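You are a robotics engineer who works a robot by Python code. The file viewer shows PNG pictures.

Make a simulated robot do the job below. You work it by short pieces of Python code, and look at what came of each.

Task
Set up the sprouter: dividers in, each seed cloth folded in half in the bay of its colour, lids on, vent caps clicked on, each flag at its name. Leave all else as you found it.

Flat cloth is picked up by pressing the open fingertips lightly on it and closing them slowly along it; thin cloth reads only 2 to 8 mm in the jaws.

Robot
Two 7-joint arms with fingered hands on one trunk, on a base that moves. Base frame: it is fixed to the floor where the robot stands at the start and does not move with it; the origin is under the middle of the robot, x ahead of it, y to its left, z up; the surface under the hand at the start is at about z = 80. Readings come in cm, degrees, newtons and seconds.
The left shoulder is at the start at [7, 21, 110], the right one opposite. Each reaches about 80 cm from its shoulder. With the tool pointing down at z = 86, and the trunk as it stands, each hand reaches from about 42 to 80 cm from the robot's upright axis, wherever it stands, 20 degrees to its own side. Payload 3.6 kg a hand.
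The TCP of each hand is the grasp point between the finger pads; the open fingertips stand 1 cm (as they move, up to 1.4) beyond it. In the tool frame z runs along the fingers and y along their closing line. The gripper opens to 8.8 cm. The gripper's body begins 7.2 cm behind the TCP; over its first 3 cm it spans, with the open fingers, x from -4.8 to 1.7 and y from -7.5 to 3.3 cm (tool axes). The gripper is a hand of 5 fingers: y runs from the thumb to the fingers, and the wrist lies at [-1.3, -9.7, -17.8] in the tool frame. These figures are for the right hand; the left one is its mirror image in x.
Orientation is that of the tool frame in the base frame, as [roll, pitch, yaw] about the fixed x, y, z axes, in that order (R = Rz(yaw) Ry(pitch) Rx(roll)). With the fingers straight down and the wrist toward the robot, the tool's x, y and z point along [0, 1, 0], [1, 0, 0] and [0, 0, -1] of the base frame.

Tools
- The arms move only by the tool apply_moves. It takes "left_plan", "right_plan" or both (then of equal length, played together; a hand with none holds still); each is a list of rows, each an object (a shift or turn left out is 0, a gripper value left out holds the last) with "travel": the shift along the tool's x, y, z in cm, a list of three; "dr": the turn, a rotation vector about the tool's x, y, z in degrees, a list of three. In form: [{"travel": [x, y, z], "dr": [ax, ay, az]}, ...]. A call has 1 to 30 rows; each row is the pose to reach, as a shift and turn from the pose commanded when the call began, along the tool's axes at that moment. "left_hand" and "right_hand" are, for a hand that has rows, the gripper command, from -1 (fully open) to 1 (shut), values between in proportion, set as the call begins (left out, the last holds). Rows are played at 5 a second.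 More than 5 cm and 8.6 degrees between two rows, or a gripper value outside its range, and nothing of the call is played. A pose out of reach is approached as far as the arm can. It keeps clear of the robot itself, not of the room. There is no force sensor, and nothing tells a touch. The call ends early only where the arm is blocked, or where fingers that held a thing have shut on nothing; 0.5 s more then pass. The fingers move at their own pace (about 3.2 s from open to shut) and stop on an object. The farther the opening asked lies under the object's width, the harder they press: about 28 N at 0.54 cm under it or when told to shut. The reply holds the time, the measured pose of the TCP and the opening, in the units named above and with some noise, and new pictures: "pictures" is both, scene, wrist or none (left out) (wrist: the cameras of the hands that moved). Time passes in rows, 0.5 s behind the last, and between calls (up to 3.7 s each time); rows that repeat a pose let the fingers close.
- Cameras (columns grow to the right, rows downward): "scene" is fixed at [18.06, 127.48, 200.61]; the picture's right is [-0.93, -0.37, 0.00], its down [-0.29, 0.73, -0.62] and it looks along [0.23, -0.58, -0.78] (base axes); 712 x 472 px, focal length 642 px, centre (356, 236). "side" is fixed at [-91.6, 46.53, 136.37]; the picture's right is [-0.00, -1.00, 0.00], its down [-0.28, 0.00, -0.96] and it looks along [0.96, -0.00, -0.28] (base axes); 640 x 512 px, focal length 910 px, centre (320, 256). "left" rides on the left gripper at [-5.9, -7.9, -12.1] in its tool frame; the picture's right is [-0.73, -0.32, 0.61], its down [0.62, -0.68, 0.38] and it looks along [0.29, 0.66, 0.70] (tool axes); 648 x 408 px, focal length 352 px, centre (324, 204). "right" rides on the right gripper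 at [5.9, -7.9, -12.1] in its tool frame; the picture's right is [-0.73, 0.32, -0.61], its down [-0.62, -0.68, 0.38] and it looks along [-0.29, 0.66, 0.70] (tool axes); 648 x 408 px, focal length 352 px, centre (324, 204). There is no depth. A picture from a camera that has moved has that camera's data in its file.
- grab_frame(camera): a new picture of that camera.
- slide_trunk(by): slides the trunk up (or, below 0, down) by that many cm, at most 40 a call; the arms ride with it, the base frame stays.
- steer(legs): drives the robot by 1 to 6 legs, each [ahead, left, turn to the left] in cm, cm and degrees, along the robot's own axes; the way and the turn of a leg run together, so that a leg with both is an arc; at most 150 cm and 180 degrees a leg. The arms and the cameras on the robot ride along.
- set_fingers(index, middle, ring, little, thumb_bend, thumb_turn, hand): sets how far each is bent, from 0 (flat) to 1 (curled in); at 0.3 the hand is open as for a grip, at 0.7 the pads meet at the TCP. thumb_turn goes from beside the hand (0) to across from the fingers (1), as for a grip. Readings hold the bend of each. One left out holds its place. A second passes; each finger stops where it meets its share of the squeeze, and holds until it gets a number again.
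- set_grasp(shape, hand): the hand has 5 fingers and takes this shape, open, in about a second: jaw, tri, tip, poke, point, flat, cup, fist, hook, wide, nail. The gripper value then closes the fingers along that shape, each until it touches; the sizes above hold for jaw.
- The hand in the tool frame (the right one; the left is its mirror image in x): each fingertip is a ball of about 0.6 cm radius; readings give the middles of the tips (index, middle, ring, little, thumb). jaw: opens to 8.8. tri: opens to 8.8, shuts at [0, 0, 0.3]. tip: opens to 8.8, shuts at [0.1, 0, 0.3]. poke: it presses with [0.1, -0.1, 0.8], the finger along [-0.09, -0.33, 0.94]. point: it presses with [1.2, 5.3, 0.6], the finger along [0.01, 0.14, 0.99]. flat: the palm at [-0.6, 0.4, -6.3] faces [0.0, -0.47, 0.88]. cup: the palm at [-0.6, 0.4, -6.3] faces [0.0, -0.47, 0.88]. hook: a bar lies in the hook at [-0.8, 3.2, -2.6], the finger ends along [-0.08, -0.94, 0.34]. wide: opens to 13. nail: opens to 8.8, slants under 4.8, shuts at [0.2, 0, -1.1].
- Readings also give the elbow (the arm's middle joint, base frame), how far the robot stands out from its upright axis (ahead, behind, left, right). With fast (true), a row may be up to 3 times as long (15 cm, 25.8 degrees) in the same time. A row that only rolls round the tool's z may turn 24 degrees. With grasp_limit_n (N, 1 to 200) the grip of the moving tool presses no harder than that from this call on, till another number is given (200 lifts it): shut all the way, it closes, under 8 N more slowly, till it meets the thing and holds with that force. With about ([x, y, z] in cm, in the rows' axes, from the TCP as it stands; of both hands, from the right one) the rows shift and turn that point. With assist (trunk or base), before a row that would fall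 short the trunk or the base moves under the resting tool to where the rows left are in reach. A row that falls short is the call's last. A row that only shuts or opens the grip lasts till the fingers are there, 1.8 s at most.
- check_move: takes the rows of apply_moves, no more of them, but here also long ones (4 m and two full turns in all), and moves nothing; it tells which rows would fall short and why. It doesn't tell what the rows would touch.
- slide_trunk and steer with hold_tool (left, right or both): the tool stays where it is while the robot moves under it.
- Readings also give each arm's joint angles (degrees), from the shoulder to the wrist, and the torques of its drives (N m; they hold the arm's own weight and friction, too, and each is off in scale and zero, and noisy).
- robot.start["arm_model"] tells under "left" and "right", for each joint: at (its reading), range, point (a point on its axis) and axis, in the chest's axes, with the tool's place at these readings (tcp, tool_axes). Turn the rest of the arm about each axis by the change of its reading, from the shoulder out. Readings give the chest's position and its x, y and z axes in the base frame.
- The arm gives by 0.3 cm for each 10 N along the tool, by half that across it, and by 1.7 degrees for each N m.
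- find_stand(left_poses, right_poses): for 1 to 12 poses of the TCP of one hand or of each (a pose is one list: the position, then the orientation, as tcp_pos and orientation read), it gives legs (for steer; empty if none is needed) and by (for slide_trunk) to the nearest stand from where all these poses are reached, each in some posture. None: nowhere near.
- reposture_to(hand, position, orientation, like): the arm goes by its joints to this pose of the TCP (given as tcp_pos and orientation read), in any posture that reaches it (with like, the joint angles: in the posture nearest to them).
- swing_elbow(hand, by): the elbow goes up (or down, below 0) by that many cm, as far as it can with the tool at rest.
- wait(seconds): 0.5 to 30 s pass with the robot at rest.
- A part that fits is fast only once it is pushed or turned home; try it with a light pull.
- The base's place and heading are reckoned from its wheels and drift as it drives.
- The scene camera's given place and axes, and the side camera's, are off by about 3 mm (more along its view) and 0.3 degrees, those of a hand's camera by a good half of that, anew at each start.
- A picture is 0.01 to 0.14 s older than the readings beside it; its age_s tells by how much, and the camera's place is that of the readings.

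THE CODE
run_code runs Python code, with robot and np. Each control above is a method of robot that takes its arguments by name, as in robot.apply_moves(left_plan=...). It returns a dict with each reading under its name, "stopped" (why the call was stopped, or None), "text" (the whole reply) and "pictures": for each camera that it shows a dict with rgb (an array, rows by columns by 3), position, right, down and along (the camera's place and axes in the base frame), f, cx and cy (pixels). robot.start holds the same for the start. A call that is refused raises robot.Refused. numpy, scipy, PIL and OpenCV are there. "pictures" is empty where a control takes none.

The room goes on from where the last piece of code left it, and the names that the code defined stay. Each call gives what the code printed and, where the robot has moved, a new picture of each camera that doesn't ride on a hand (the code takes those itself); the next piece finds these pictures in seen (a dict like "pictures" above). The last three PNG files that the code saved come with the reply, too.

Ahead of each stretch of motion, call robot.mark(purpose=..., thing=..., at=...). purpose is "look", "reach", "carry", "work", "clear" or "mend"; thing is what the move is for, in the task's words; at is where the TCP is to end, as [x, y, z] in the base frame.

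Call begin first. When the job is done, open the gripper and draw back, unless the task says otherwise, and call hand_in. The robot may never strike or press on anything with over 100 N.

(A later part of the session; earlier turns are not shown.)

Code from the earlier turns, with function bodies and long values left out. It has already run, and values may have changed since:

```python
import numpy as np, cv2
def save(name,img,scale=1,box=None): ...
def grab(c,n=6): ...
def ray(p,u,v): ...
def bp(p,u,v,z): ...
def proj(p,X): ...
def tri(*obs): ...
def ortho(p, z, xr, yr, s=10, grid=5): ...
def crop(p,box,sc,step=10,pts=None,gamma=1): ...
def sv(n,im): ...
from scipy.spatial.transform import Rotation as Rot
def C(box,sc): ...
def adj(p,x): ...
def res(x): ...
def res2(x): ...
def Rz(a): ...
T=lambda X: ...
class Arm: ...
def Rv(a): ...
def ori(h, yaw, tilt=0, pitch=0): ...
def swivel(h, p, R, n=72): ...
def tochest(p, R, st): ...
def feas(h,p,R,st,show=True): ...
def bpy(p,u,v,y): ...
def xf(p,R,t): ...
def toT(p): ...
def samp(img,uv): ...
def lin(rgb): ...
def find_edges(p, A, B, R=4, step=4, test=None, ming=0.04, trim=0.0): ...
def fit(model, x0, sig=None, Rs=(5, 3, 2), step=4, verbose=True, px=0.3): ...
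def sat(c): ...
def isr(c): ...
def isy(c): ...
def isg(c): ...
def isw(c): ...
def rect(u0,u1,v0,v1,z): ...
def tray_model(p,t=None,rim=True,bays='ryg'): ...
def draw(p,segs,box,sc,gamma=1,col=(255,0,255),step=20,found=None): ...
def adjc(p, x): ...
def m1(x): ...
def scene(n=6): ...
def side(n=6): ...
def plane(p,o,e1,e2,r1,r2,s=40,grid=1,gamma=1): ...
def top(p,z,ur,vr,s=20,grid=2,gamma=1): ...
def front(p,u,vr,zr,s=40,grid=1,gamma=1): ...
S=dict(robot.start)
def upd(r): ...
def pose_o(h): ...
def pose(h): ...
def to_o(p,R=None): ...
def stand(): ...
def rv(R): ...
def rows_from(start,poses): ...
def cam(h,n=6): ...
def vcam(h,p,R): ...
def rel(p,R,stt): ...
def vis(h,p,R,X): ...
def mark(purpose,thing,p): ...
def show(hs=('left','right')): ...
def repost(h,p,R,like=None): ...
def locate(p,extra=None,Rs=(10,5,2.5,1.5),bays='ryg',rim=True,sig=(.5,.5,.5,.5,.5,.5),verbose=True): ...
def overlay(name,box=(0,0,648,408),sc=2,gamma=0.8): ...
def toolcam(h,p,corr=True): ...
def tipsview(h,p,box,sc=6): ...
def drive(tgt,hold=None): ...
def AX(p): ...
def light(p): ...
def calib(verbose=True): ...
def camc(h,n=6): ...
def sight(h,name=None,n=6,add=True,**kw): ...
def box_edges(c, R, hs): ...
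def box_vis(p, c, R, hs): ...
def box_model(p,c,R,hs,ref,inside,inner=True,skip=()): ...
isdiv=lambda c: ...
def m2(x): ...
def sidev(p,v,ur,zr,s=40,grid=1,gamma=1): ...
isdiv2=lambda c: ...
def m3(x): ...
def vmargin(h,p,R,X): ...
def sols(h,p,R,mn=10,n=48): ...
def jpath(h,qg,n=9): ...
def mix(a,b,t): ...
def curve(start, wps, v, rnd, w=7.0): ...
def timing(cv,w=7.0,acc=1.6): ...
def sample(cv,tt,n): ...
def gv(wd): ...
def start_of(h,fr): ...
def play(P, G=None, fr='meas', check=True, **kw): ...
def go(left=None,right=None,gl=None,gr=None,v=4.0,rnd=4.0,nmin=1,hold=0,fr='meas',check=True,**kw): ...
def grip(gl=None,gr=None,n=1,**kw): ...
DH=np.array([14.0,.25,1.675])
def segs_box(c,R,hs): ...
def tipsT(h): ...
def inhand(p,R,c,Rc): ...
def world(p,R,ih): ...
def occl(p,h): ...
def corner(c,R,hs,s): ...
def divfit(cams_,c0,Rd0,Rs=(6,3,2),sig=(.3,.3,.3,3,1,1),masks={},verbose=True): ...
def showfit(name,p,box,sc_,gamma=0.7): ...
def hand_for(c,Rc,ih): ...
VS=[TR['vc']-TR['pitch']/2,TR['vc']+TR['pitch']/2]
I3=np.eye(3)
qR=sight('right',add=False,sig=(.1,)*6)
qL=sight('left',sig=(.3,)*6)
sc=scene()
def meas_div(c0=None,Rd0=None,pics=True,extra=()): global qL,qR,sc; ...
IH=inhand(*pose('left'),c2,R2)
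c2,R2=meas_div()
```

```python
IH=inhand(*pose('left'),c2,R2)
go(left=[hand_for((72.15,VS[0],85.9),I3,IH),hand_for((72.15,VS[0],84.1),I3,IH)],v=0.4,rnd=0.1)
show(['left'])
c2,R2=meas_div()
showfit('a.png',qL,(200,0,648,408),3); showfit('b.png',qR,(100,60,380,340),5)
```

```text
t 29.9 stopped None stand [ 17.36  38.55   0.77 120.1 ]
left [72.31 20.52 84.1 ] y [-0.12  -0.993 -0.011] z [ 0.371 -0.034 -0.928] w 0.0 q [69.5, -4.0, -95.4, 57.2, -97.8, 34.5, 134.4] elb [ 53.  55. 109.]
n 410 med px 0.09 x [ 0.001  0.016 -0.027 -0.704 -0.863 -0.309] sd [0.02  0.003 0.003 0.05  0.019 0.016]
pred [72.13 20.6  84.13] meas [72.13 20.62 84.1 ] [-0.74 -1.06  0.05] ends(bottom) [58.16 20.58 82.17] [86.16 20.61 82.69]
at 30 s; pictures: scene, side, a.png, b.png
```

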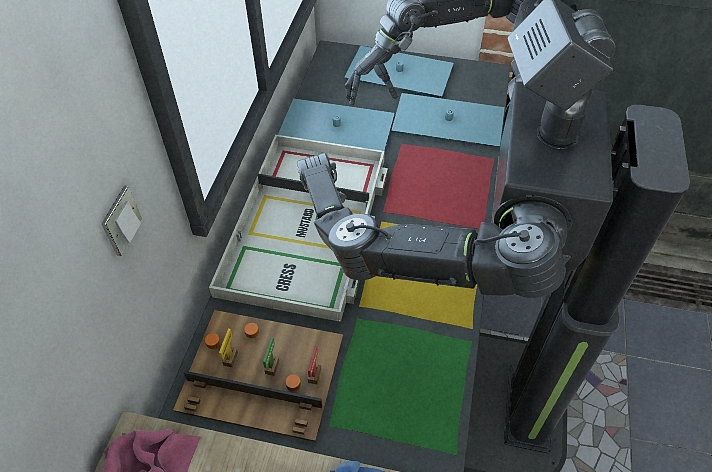

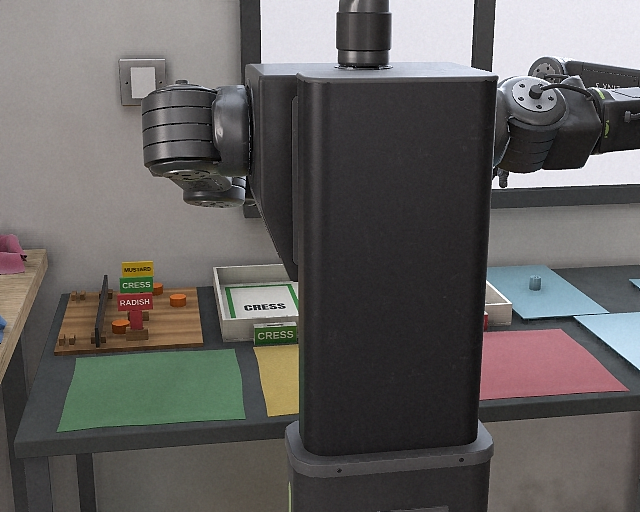

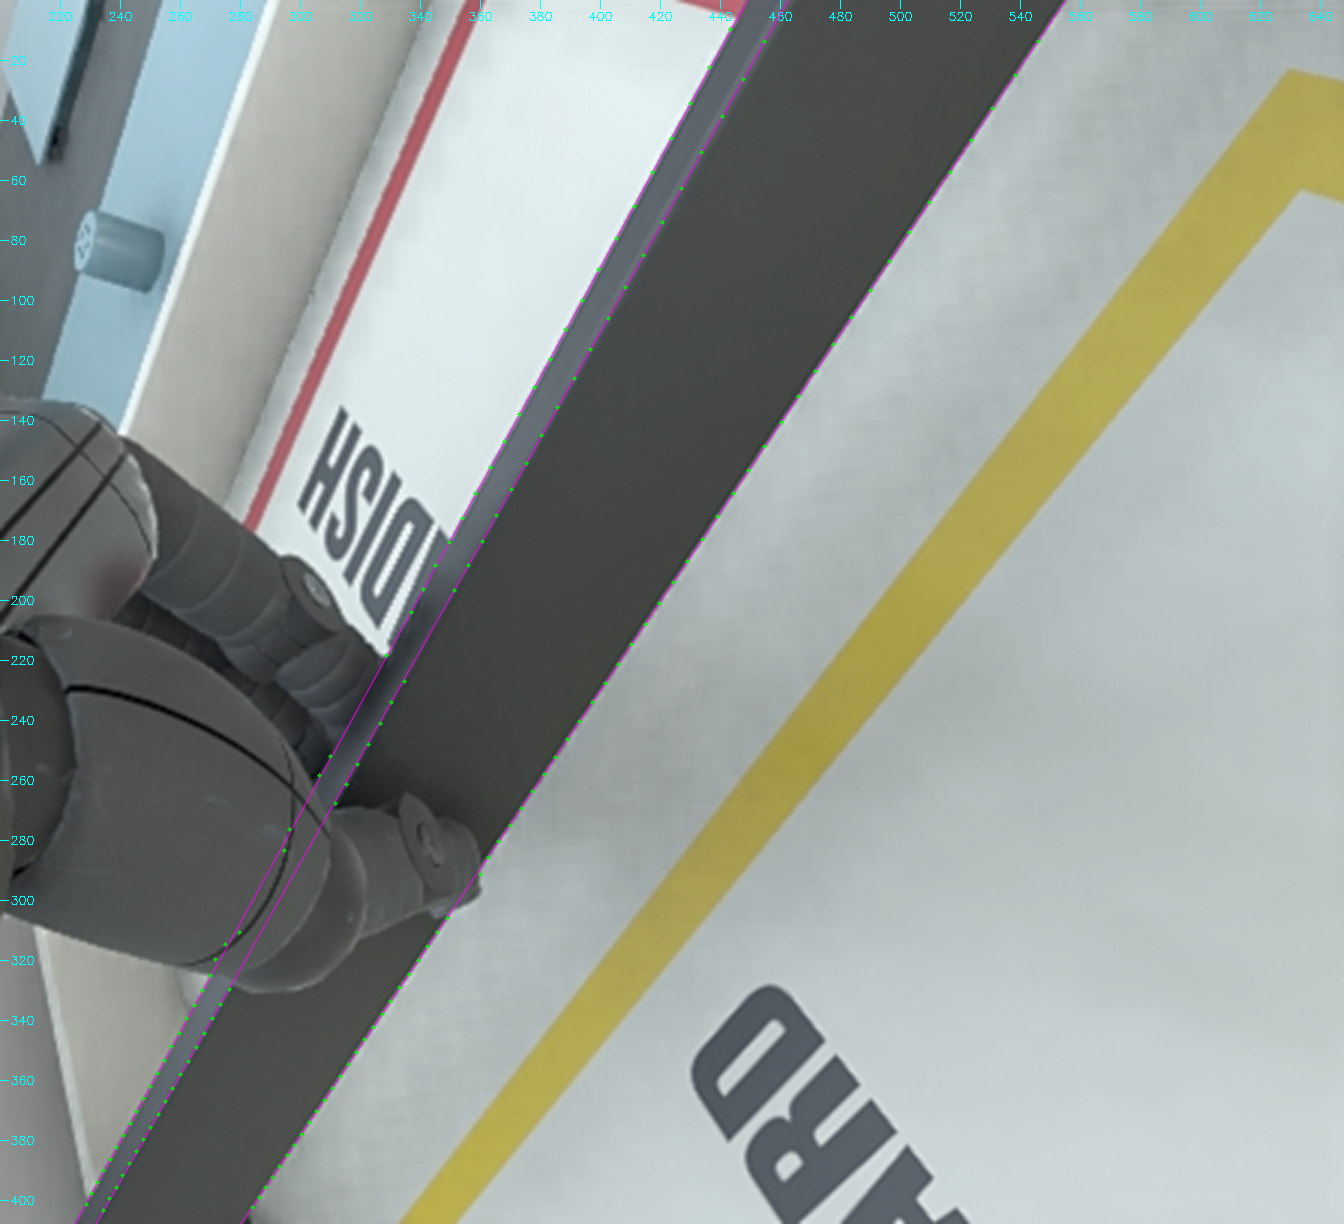

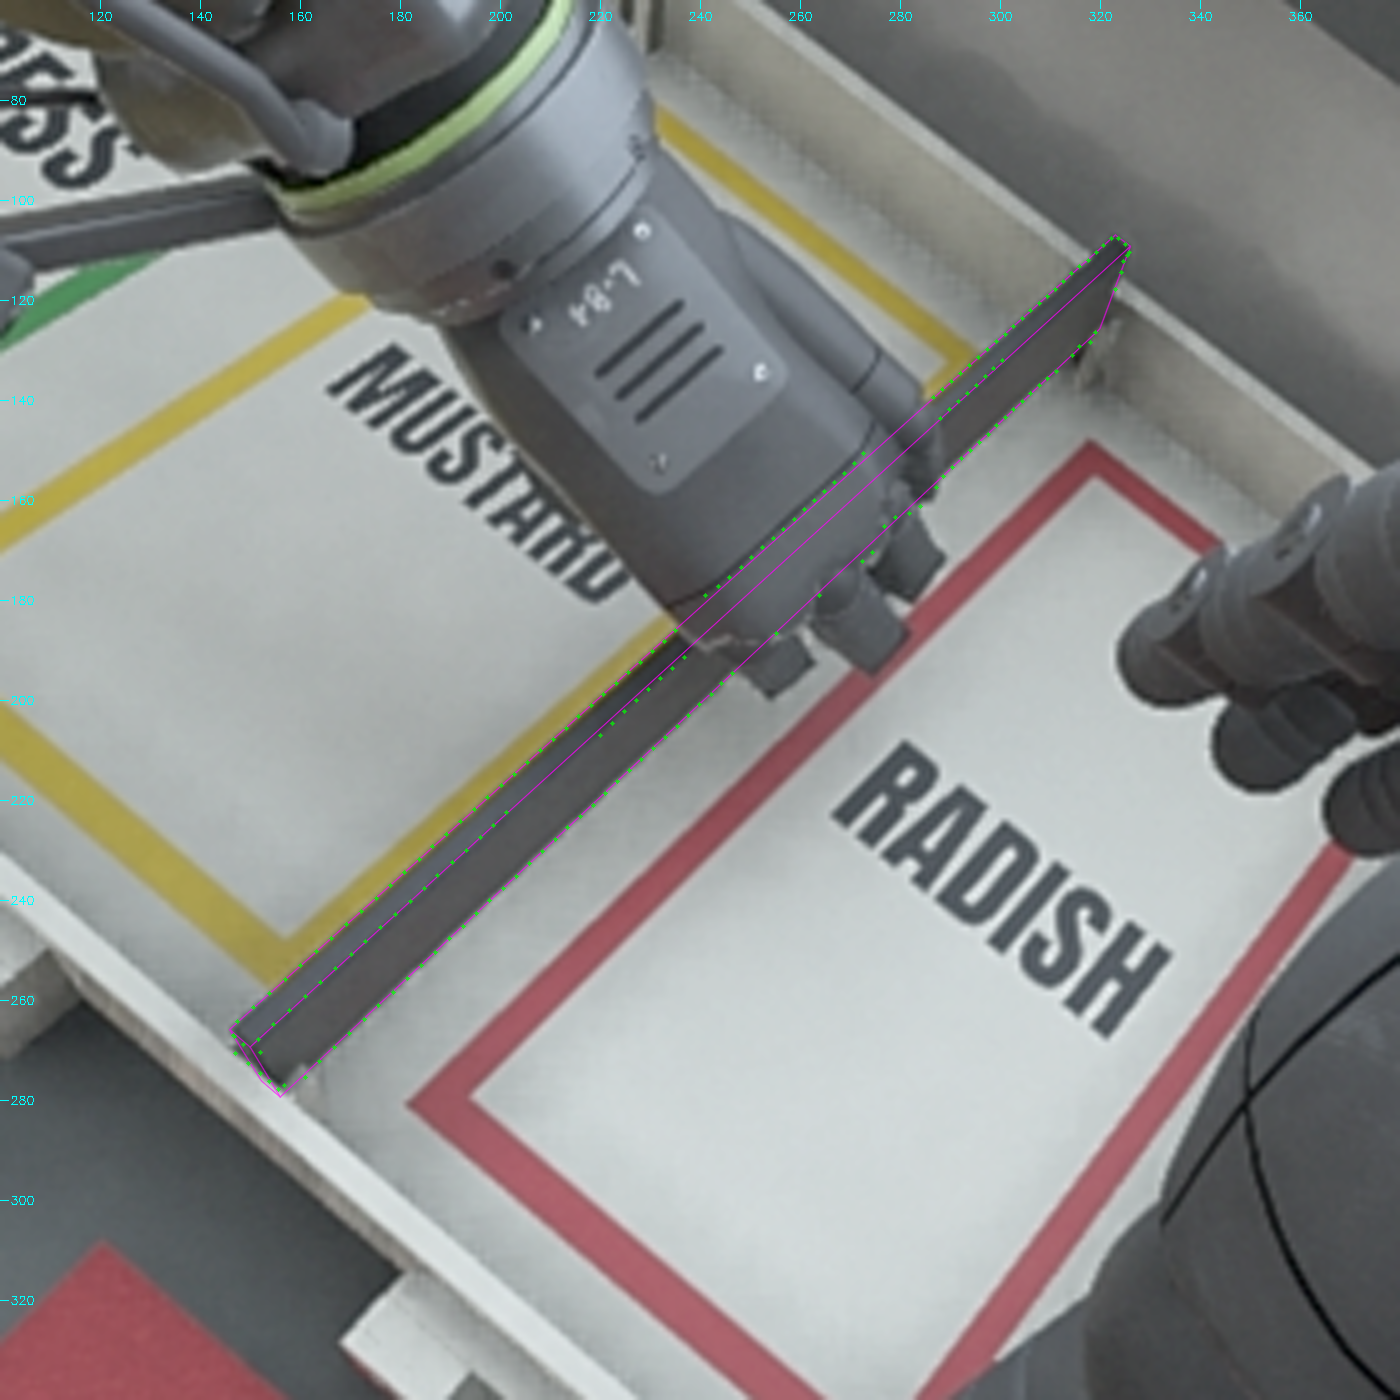

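```python
IH=inhand(*pose('left'),c2,R2)
mark('work','divider',hand_for((72.15,VS[0],82.2),I3,IH)[0])
go(left=[hand_for((72.15,VS[0],82.2),I3,IH)],v=0.45)
show(['left']); print(S['left_joint torques'])
c2,R2=meas_div()
showfit('b.png',qR,(100,60,380,340),5); showfit('c.png',sc,(235,150,400,240),8)
```

```text
t 31.4 stopped None stand [ 17.36  38.55   0.77 120.11]
left [72.35 20.52 82.28] y [-0.122 -0.992 -0.016] z [ 0.353 -0.028 -0.935] w 0.0 q [67.1, -6.0, -94.5, 51.9, -95.0, 34.9, 129.0] elb [ 52.  54. 108.]
[12.2, -3.43, 3.74, 1.45, 0.28, -0.08, 0.03]
n 393 med px 0.09 x [ 0.086  0.016  0.002 -0.305 -0.131 -0.166] sd [0.021 0.003 0.003 0.052 0.021 0.019]
pred [72.17 20.62 82.29] meas [72.25 20.63 82.29] [-0.61 -0.04 -0.21] ends(bottom) [58.25 20.67 80.6 ] [86.25 20.57 80.62]
at 31 s; pictures: scene, side, b.png, c.png
```

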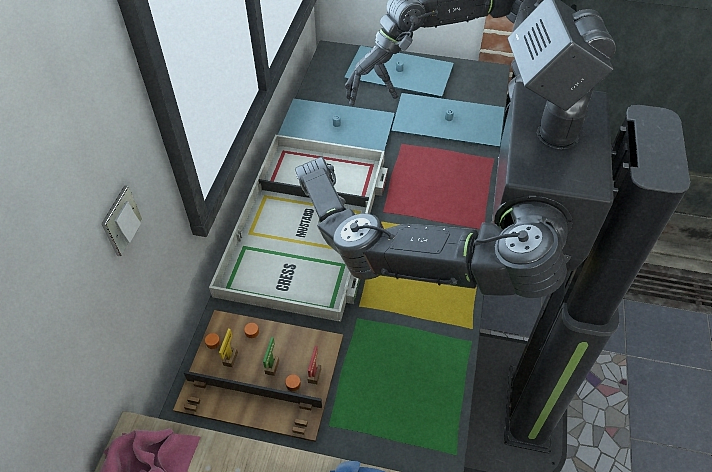

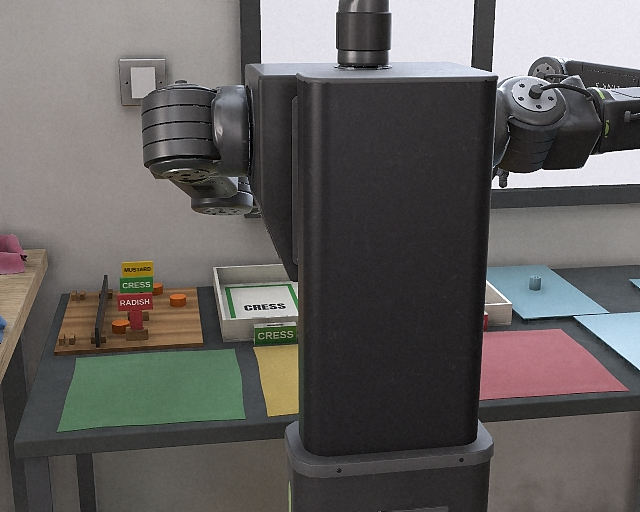

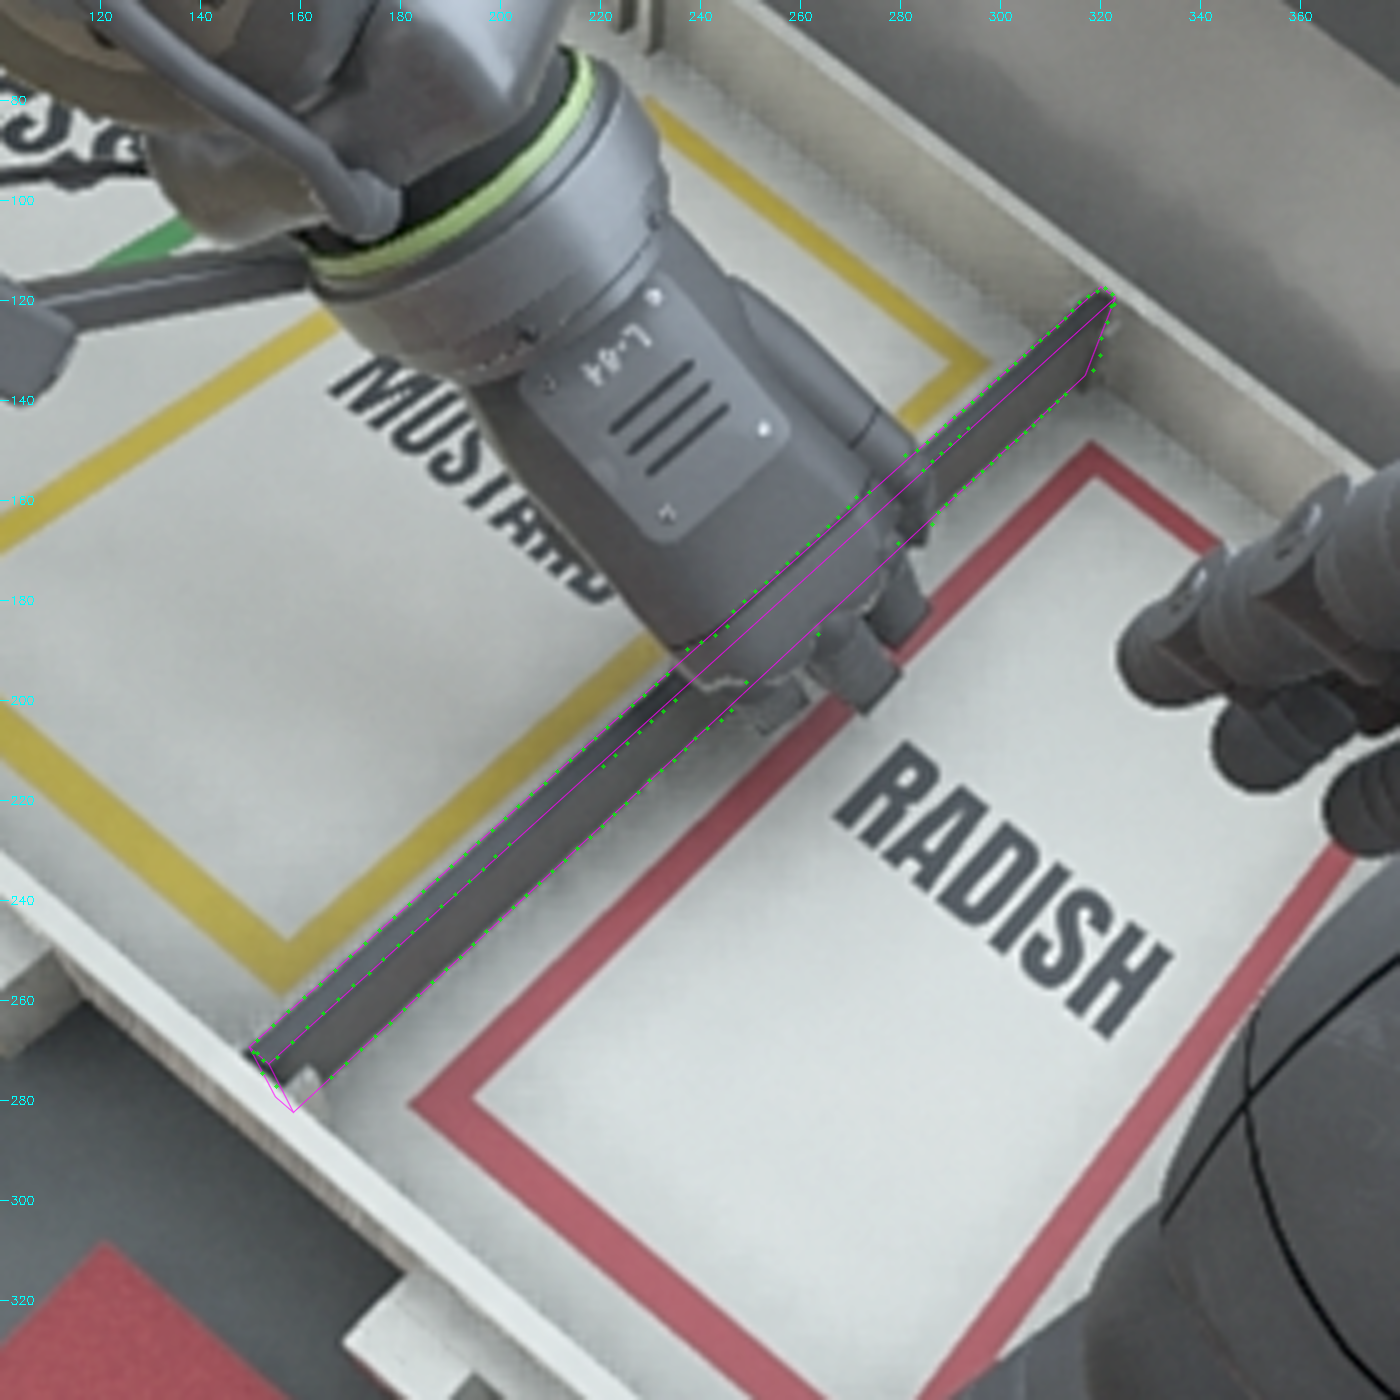

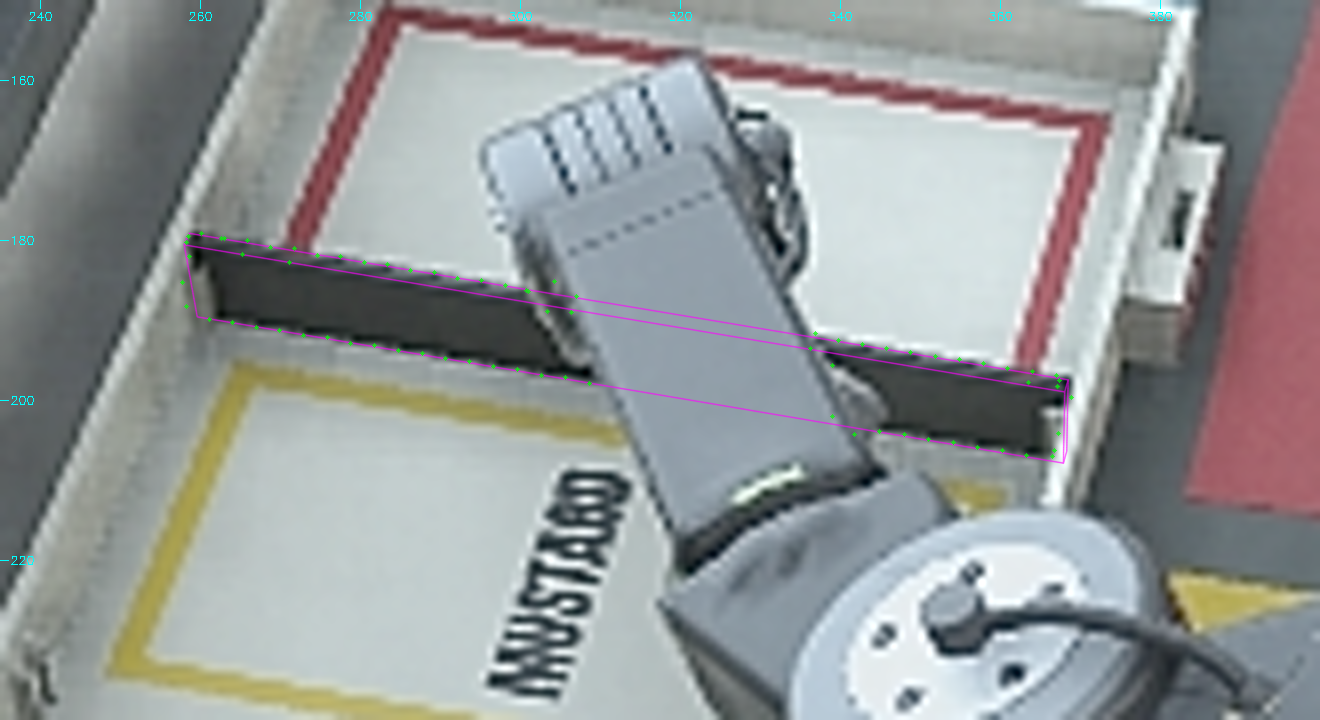

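```python
p,R=pose('left')
mark('clear','divider',p+[0,0,8])
grip(gl=gv(2.1),n=2)
RL2=ori('left',-101,22)
mark('reach','divider',(73.4,73.8,82.7))
go(left=[(p+[0,0,5],R,2.5),((72.5,30,93),R),((73.4,73.8,94),RL2),((73.4,73.8,87.5),RL2,2.2)],rnd=4)
show(['left'])
pl=camc('left'); sd=side(); qR=sight('right',add=False,sig=(.1,)*6,verbose=False,Rs=(3,1.5))
print(np.round(tipsT('left'),2))
sv('a.png',draw(pl,segs_box([70.5,73.82,82.475],Rz(.09),DH),(0,0,648,408),2,0.7))
sv('b.png',crop(sd,(0,190,180,370),6,10,pts=tipsT('left'),gamma=0.7))
sv('c.png',draw(qR,segs_box([72.15,VS[0],82.315],I3,DH),(100,60,380,340),4,0.7))
```

```text
t 38.1 stopped None stand [ 17.36  38.55   0.77 120.05]
left [73.55 73.79 87.63] y [-0.194 -0.981 -0.003] z [ 0.373 -0.07  -0.925] w 2.12 q [62.9, 57.2, -75.0, 63.3, -55.9, 66.1, 61.4] elb [ 41.  84. 112.]
[[72.93 72.33 87.17]
 [74.27 71.98 87.66]
 [75.35 71.68 88.51]
 [76.09 71.44 89.95]
 [74.02 75.53 87.45]]
at 38 s; pictures: scene, side, a.png, b.png, c.png
```

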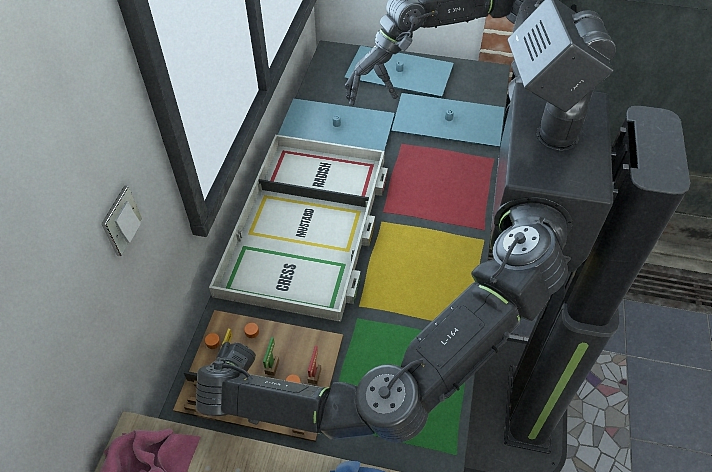

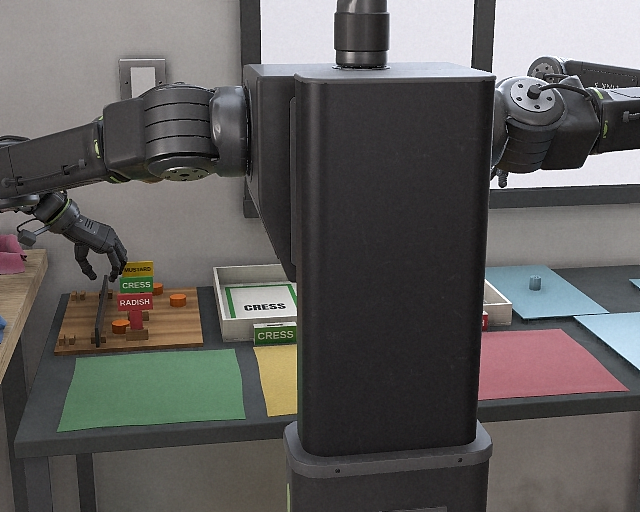

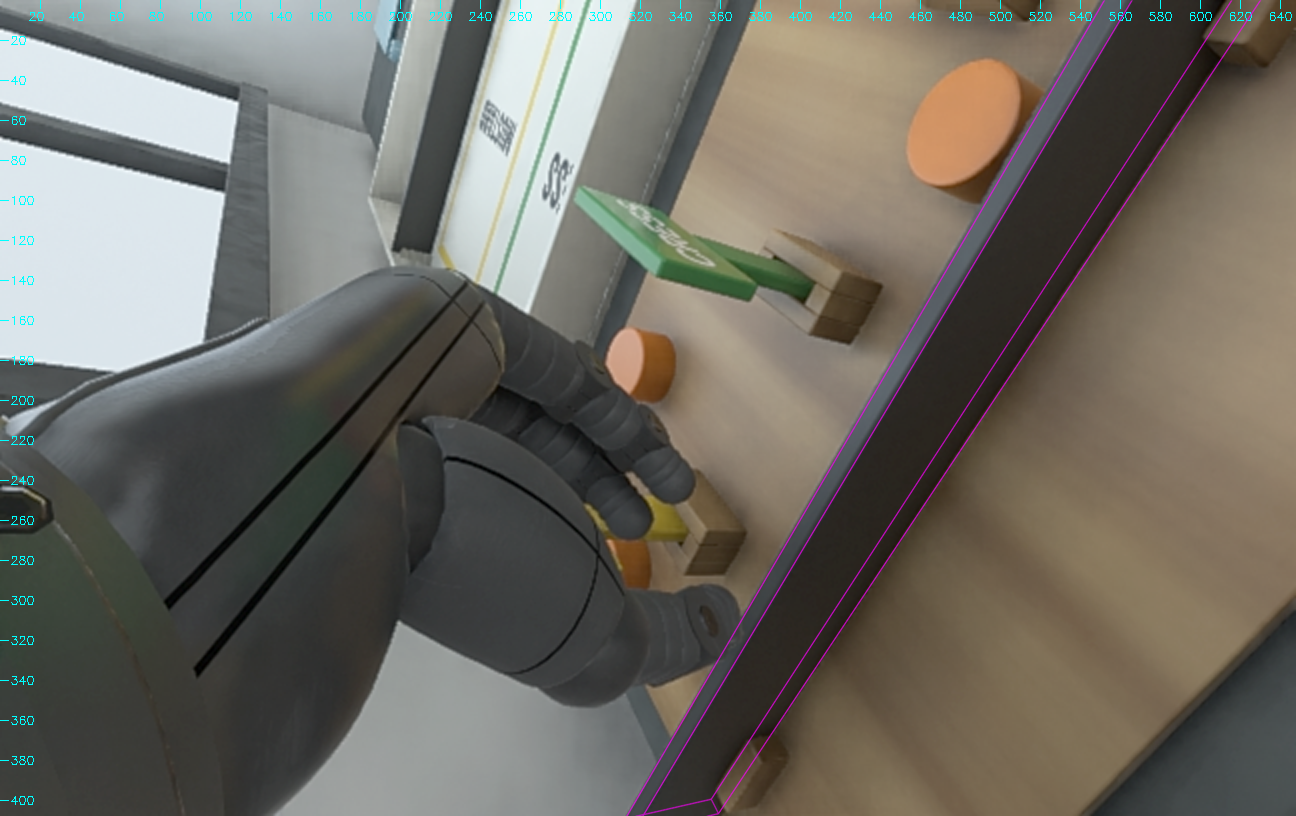

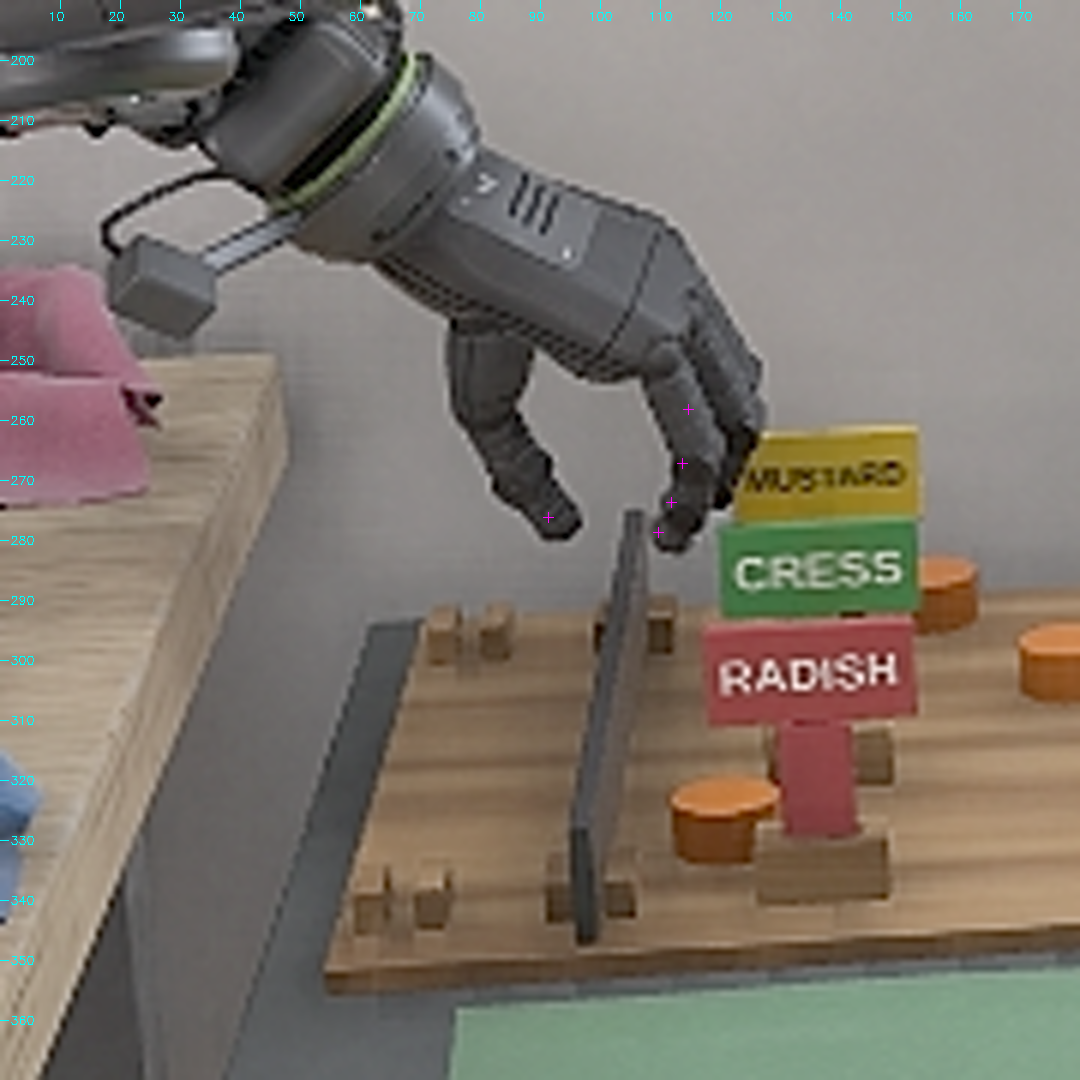

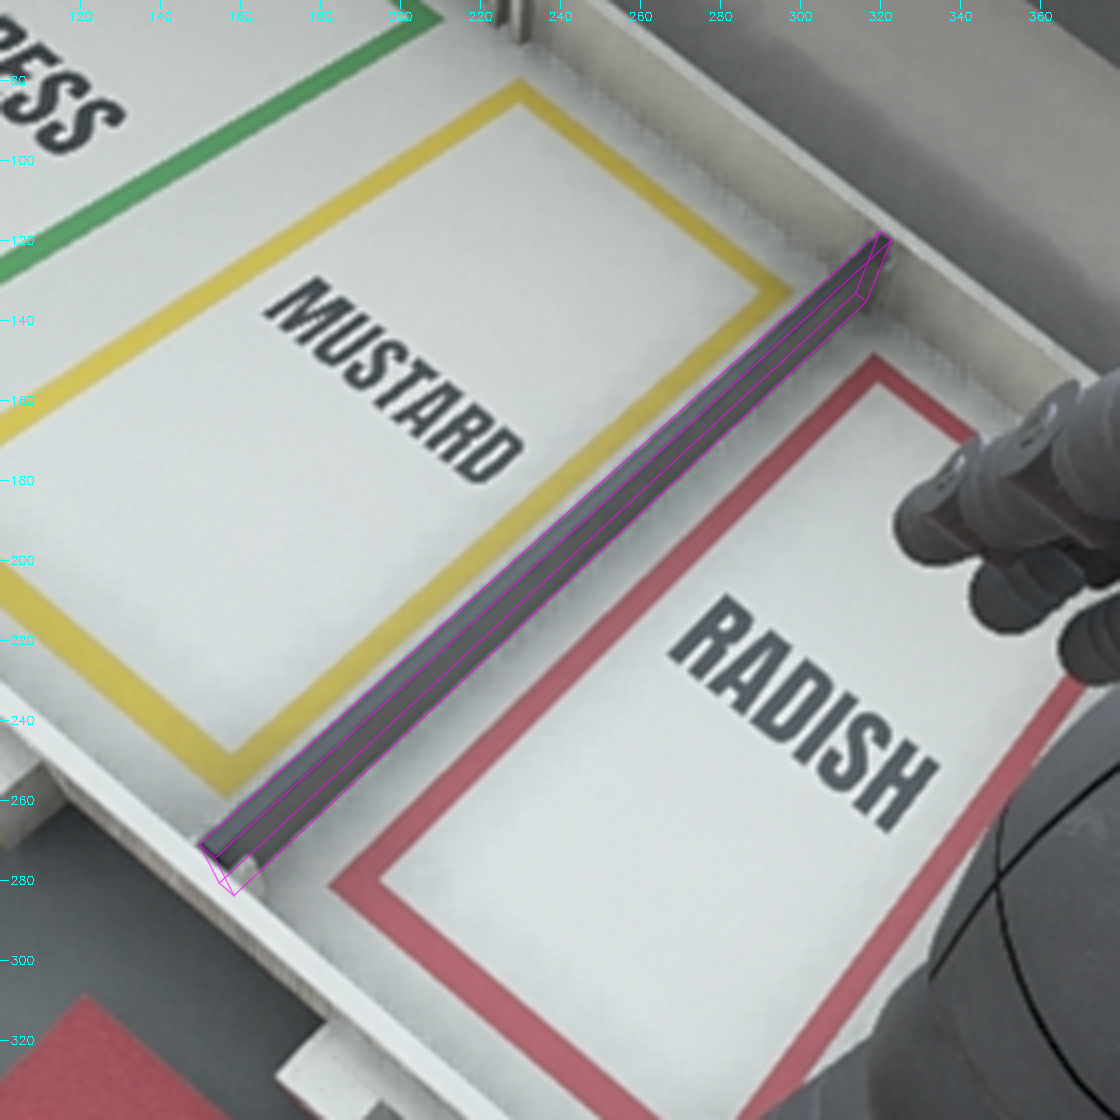

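```python
go(left=[((73.35,73.78,82.7),RL2)],v=1.5)
grip(gl=1.0); GP=pose('left'); print(S['left_fingertips'])
IH=inhand(*GP,[70.5,73.82,82.475],Rz(.09))
mark('carry','divider',(75,VS[1],82.5))
go(left=[((73.35,73.8,84.3),RL2,1.2),((73.35,75.0,87),RL2,2),((73.35,75.0,92.8),RL2,3)],fr='cmd',rnd=0.8)
show(['left']); print(S['left_fingertips'])
pl=camc('left'); sd=side(); sc=scene()
c0,Rd0=world(*pose('left'),IH)
c2,R2=divfit([pl,sc,sd],c0,Rd0,Rs=(14,8,4,2,1.5),sig=(.2,.2,.2,2,1,4))
print(np.round(c0,2),np.round(c2,2),np.round(Rot.from_matrix(R2).as_euler('xyz',degrees=True),2))
showfit('a.png',pl,(200,0,648,408),3); showfit('b.png',sd,(0,200,180,360),6); showfit('c.png',sc,(140,320,340,430),7)
```

```text
[[-0.37, 0.52, 0.32], [1.15, 0.24, 0.32], [2.44, 0.11, -0.05], [3.53, 0.04, -1.0], [-0.07, -0.79, 0.13]]
t 43.0 stopped None stand [ 17.36  38.55   0.77 120.15]
left [73.39 74.99 92.77] y [-0.194 -0.981  0.001] z [ 0.364 -0.073 -0.929] w 0.0 q [68.7, 60.4, -75.8, 66.0, -55.6, 70.8, 65.3] elb [ 41.  85. 114.]
[[-0.51, 0.57, 0.29], [1.09, 0.18, 0.24], [2.27, -0.02, -0.06], [3.53, 0.04, -1.0], [-0.08, -0.71, 0.17]]
n 297 med px 0.17 x [ 0.009 -0.424 -0.151 -0.331 -2.984  4.821] sd [0.024 0.009 0.008 0.101 0.051 0.049]
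[70.59 74.97 92.63] [70.59 74.55 92.48] [-0.49 -3.06  5.12]
at 43 s; pictures: scene, side, a.png, b.png, c.png
```

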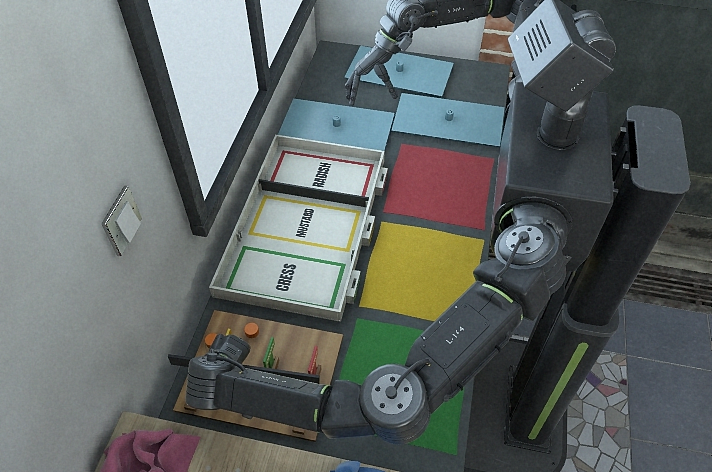

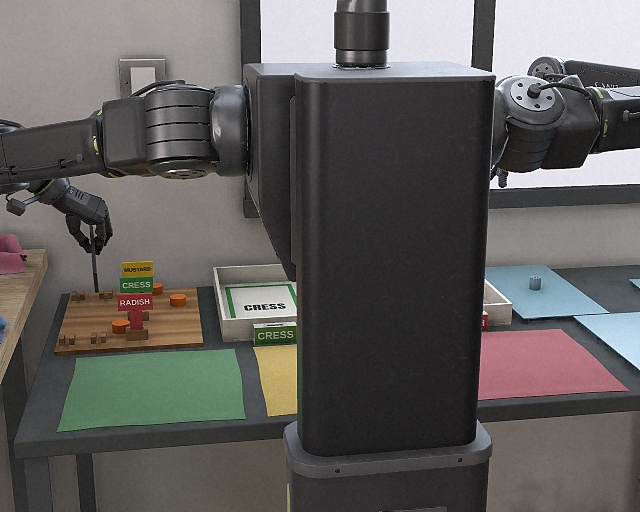

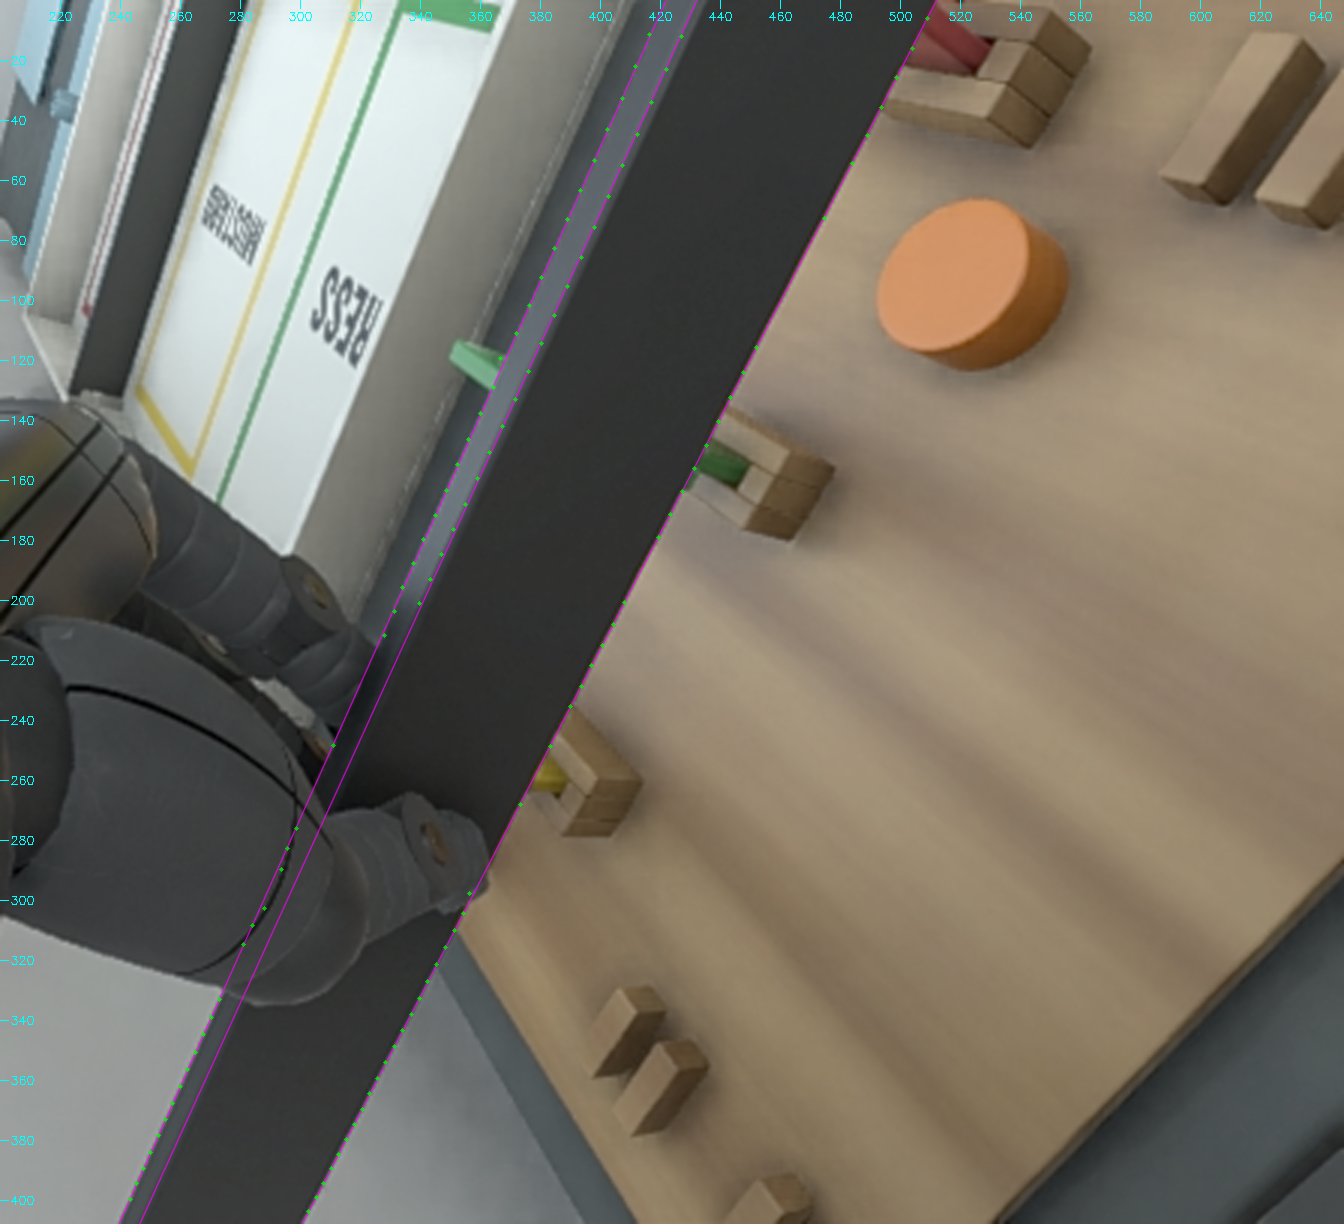

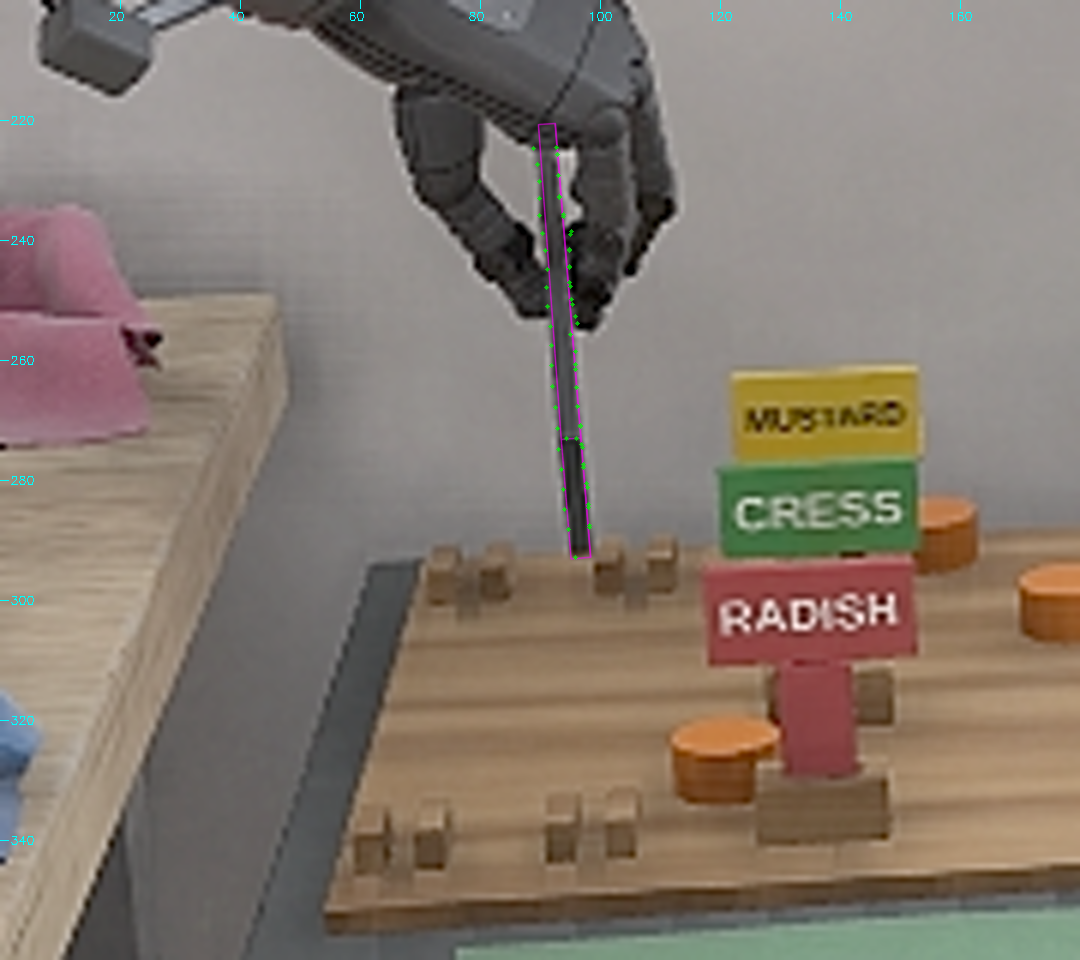

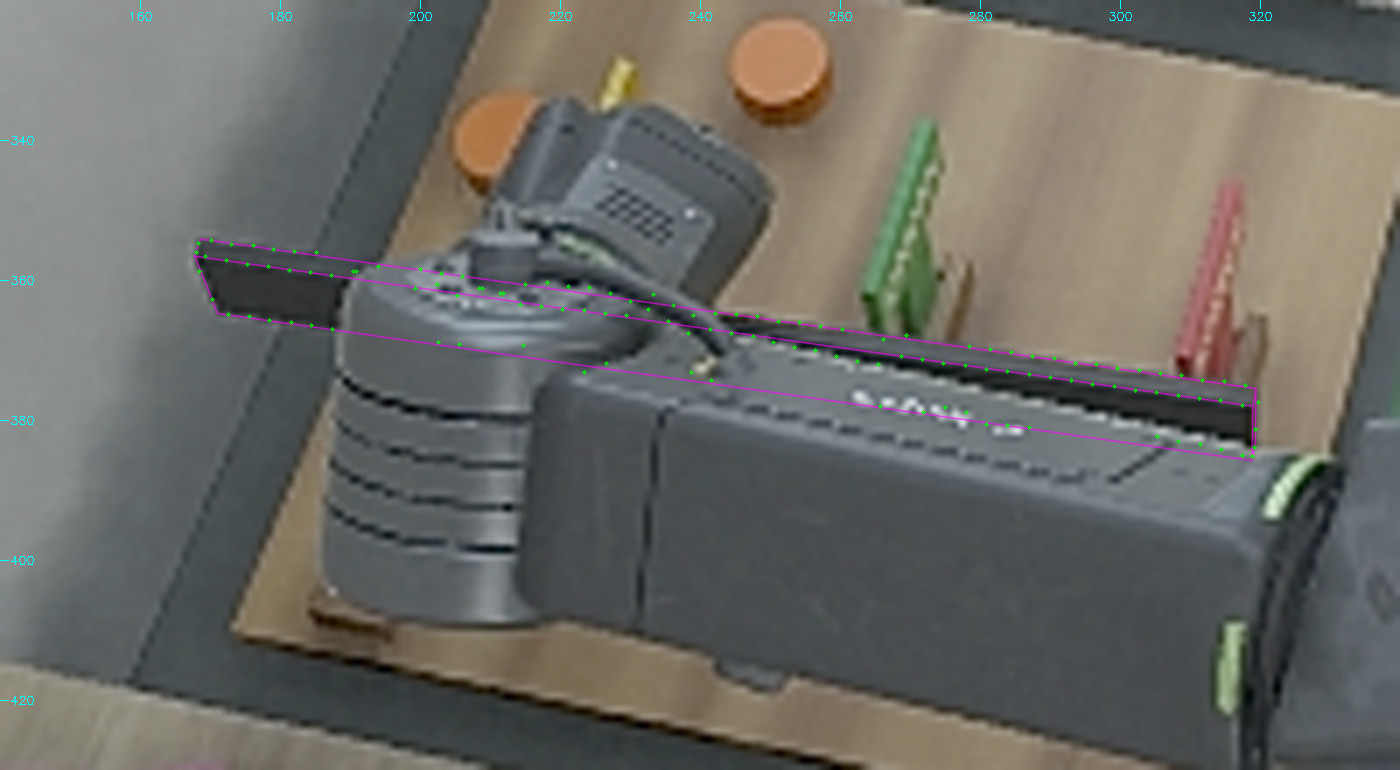

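```python
IH=inhand(*pose('left'),c2,R2)
a=hand_for((70.8,70,93.2),Rz(4),IH); a2=hand_for((71.3,60,93.2),Rz(4),IH); b=hand_for((72.15,VS[1],91),Rz(4),IH); c=hand_for((72.15,VS[1],86.9),Rz(4),IH)
go(left=[a,a2,b,(c[0],c[1],1.6)],rnd=4,v=3.2)
show(['left']); print(S['left_fingertips'])
c2,R2=meas_div()
showfit('a.png',qL,(200,0,648,408),2); showfit('b.png',qR,(0,0,300,260),4)
```

```text
t 47.3 stopped None stand [ 17.36  38.55   0.77 120.16]
left [75.06 37.41 87.  ] y [-0.212 -0.977  0.006] z [ 0.312 -0.074 -0.947] w 0.0 q [71.3, 21.7, -89.2, 71.7, -78.1, 44.3, 108.8] elb [ 52.  68. 111.]
[[-0.51, 0.57, 0.29], [1.12, 0.28, 0.33], [2.3, 0.1, 0.08], [3.53, 0.04, -1.0], [-0.06, -0.75, 0.12]]
n 448 med px 0.11 x [-0.108  0.366  0.187  0.709  0.335 -3.048] sd [0.008 0.002 0.002 0.061 0.016 0.015]
pred [72.24 37.03 86.85] meas [72.14 37.39 87.04] [0.83 0.3  0.96] ends(bottom) [58.13 37.18 85.44] [86.12 37.65 85.29]
at 47 s; pictures: scene, side, a.png, b.png
```

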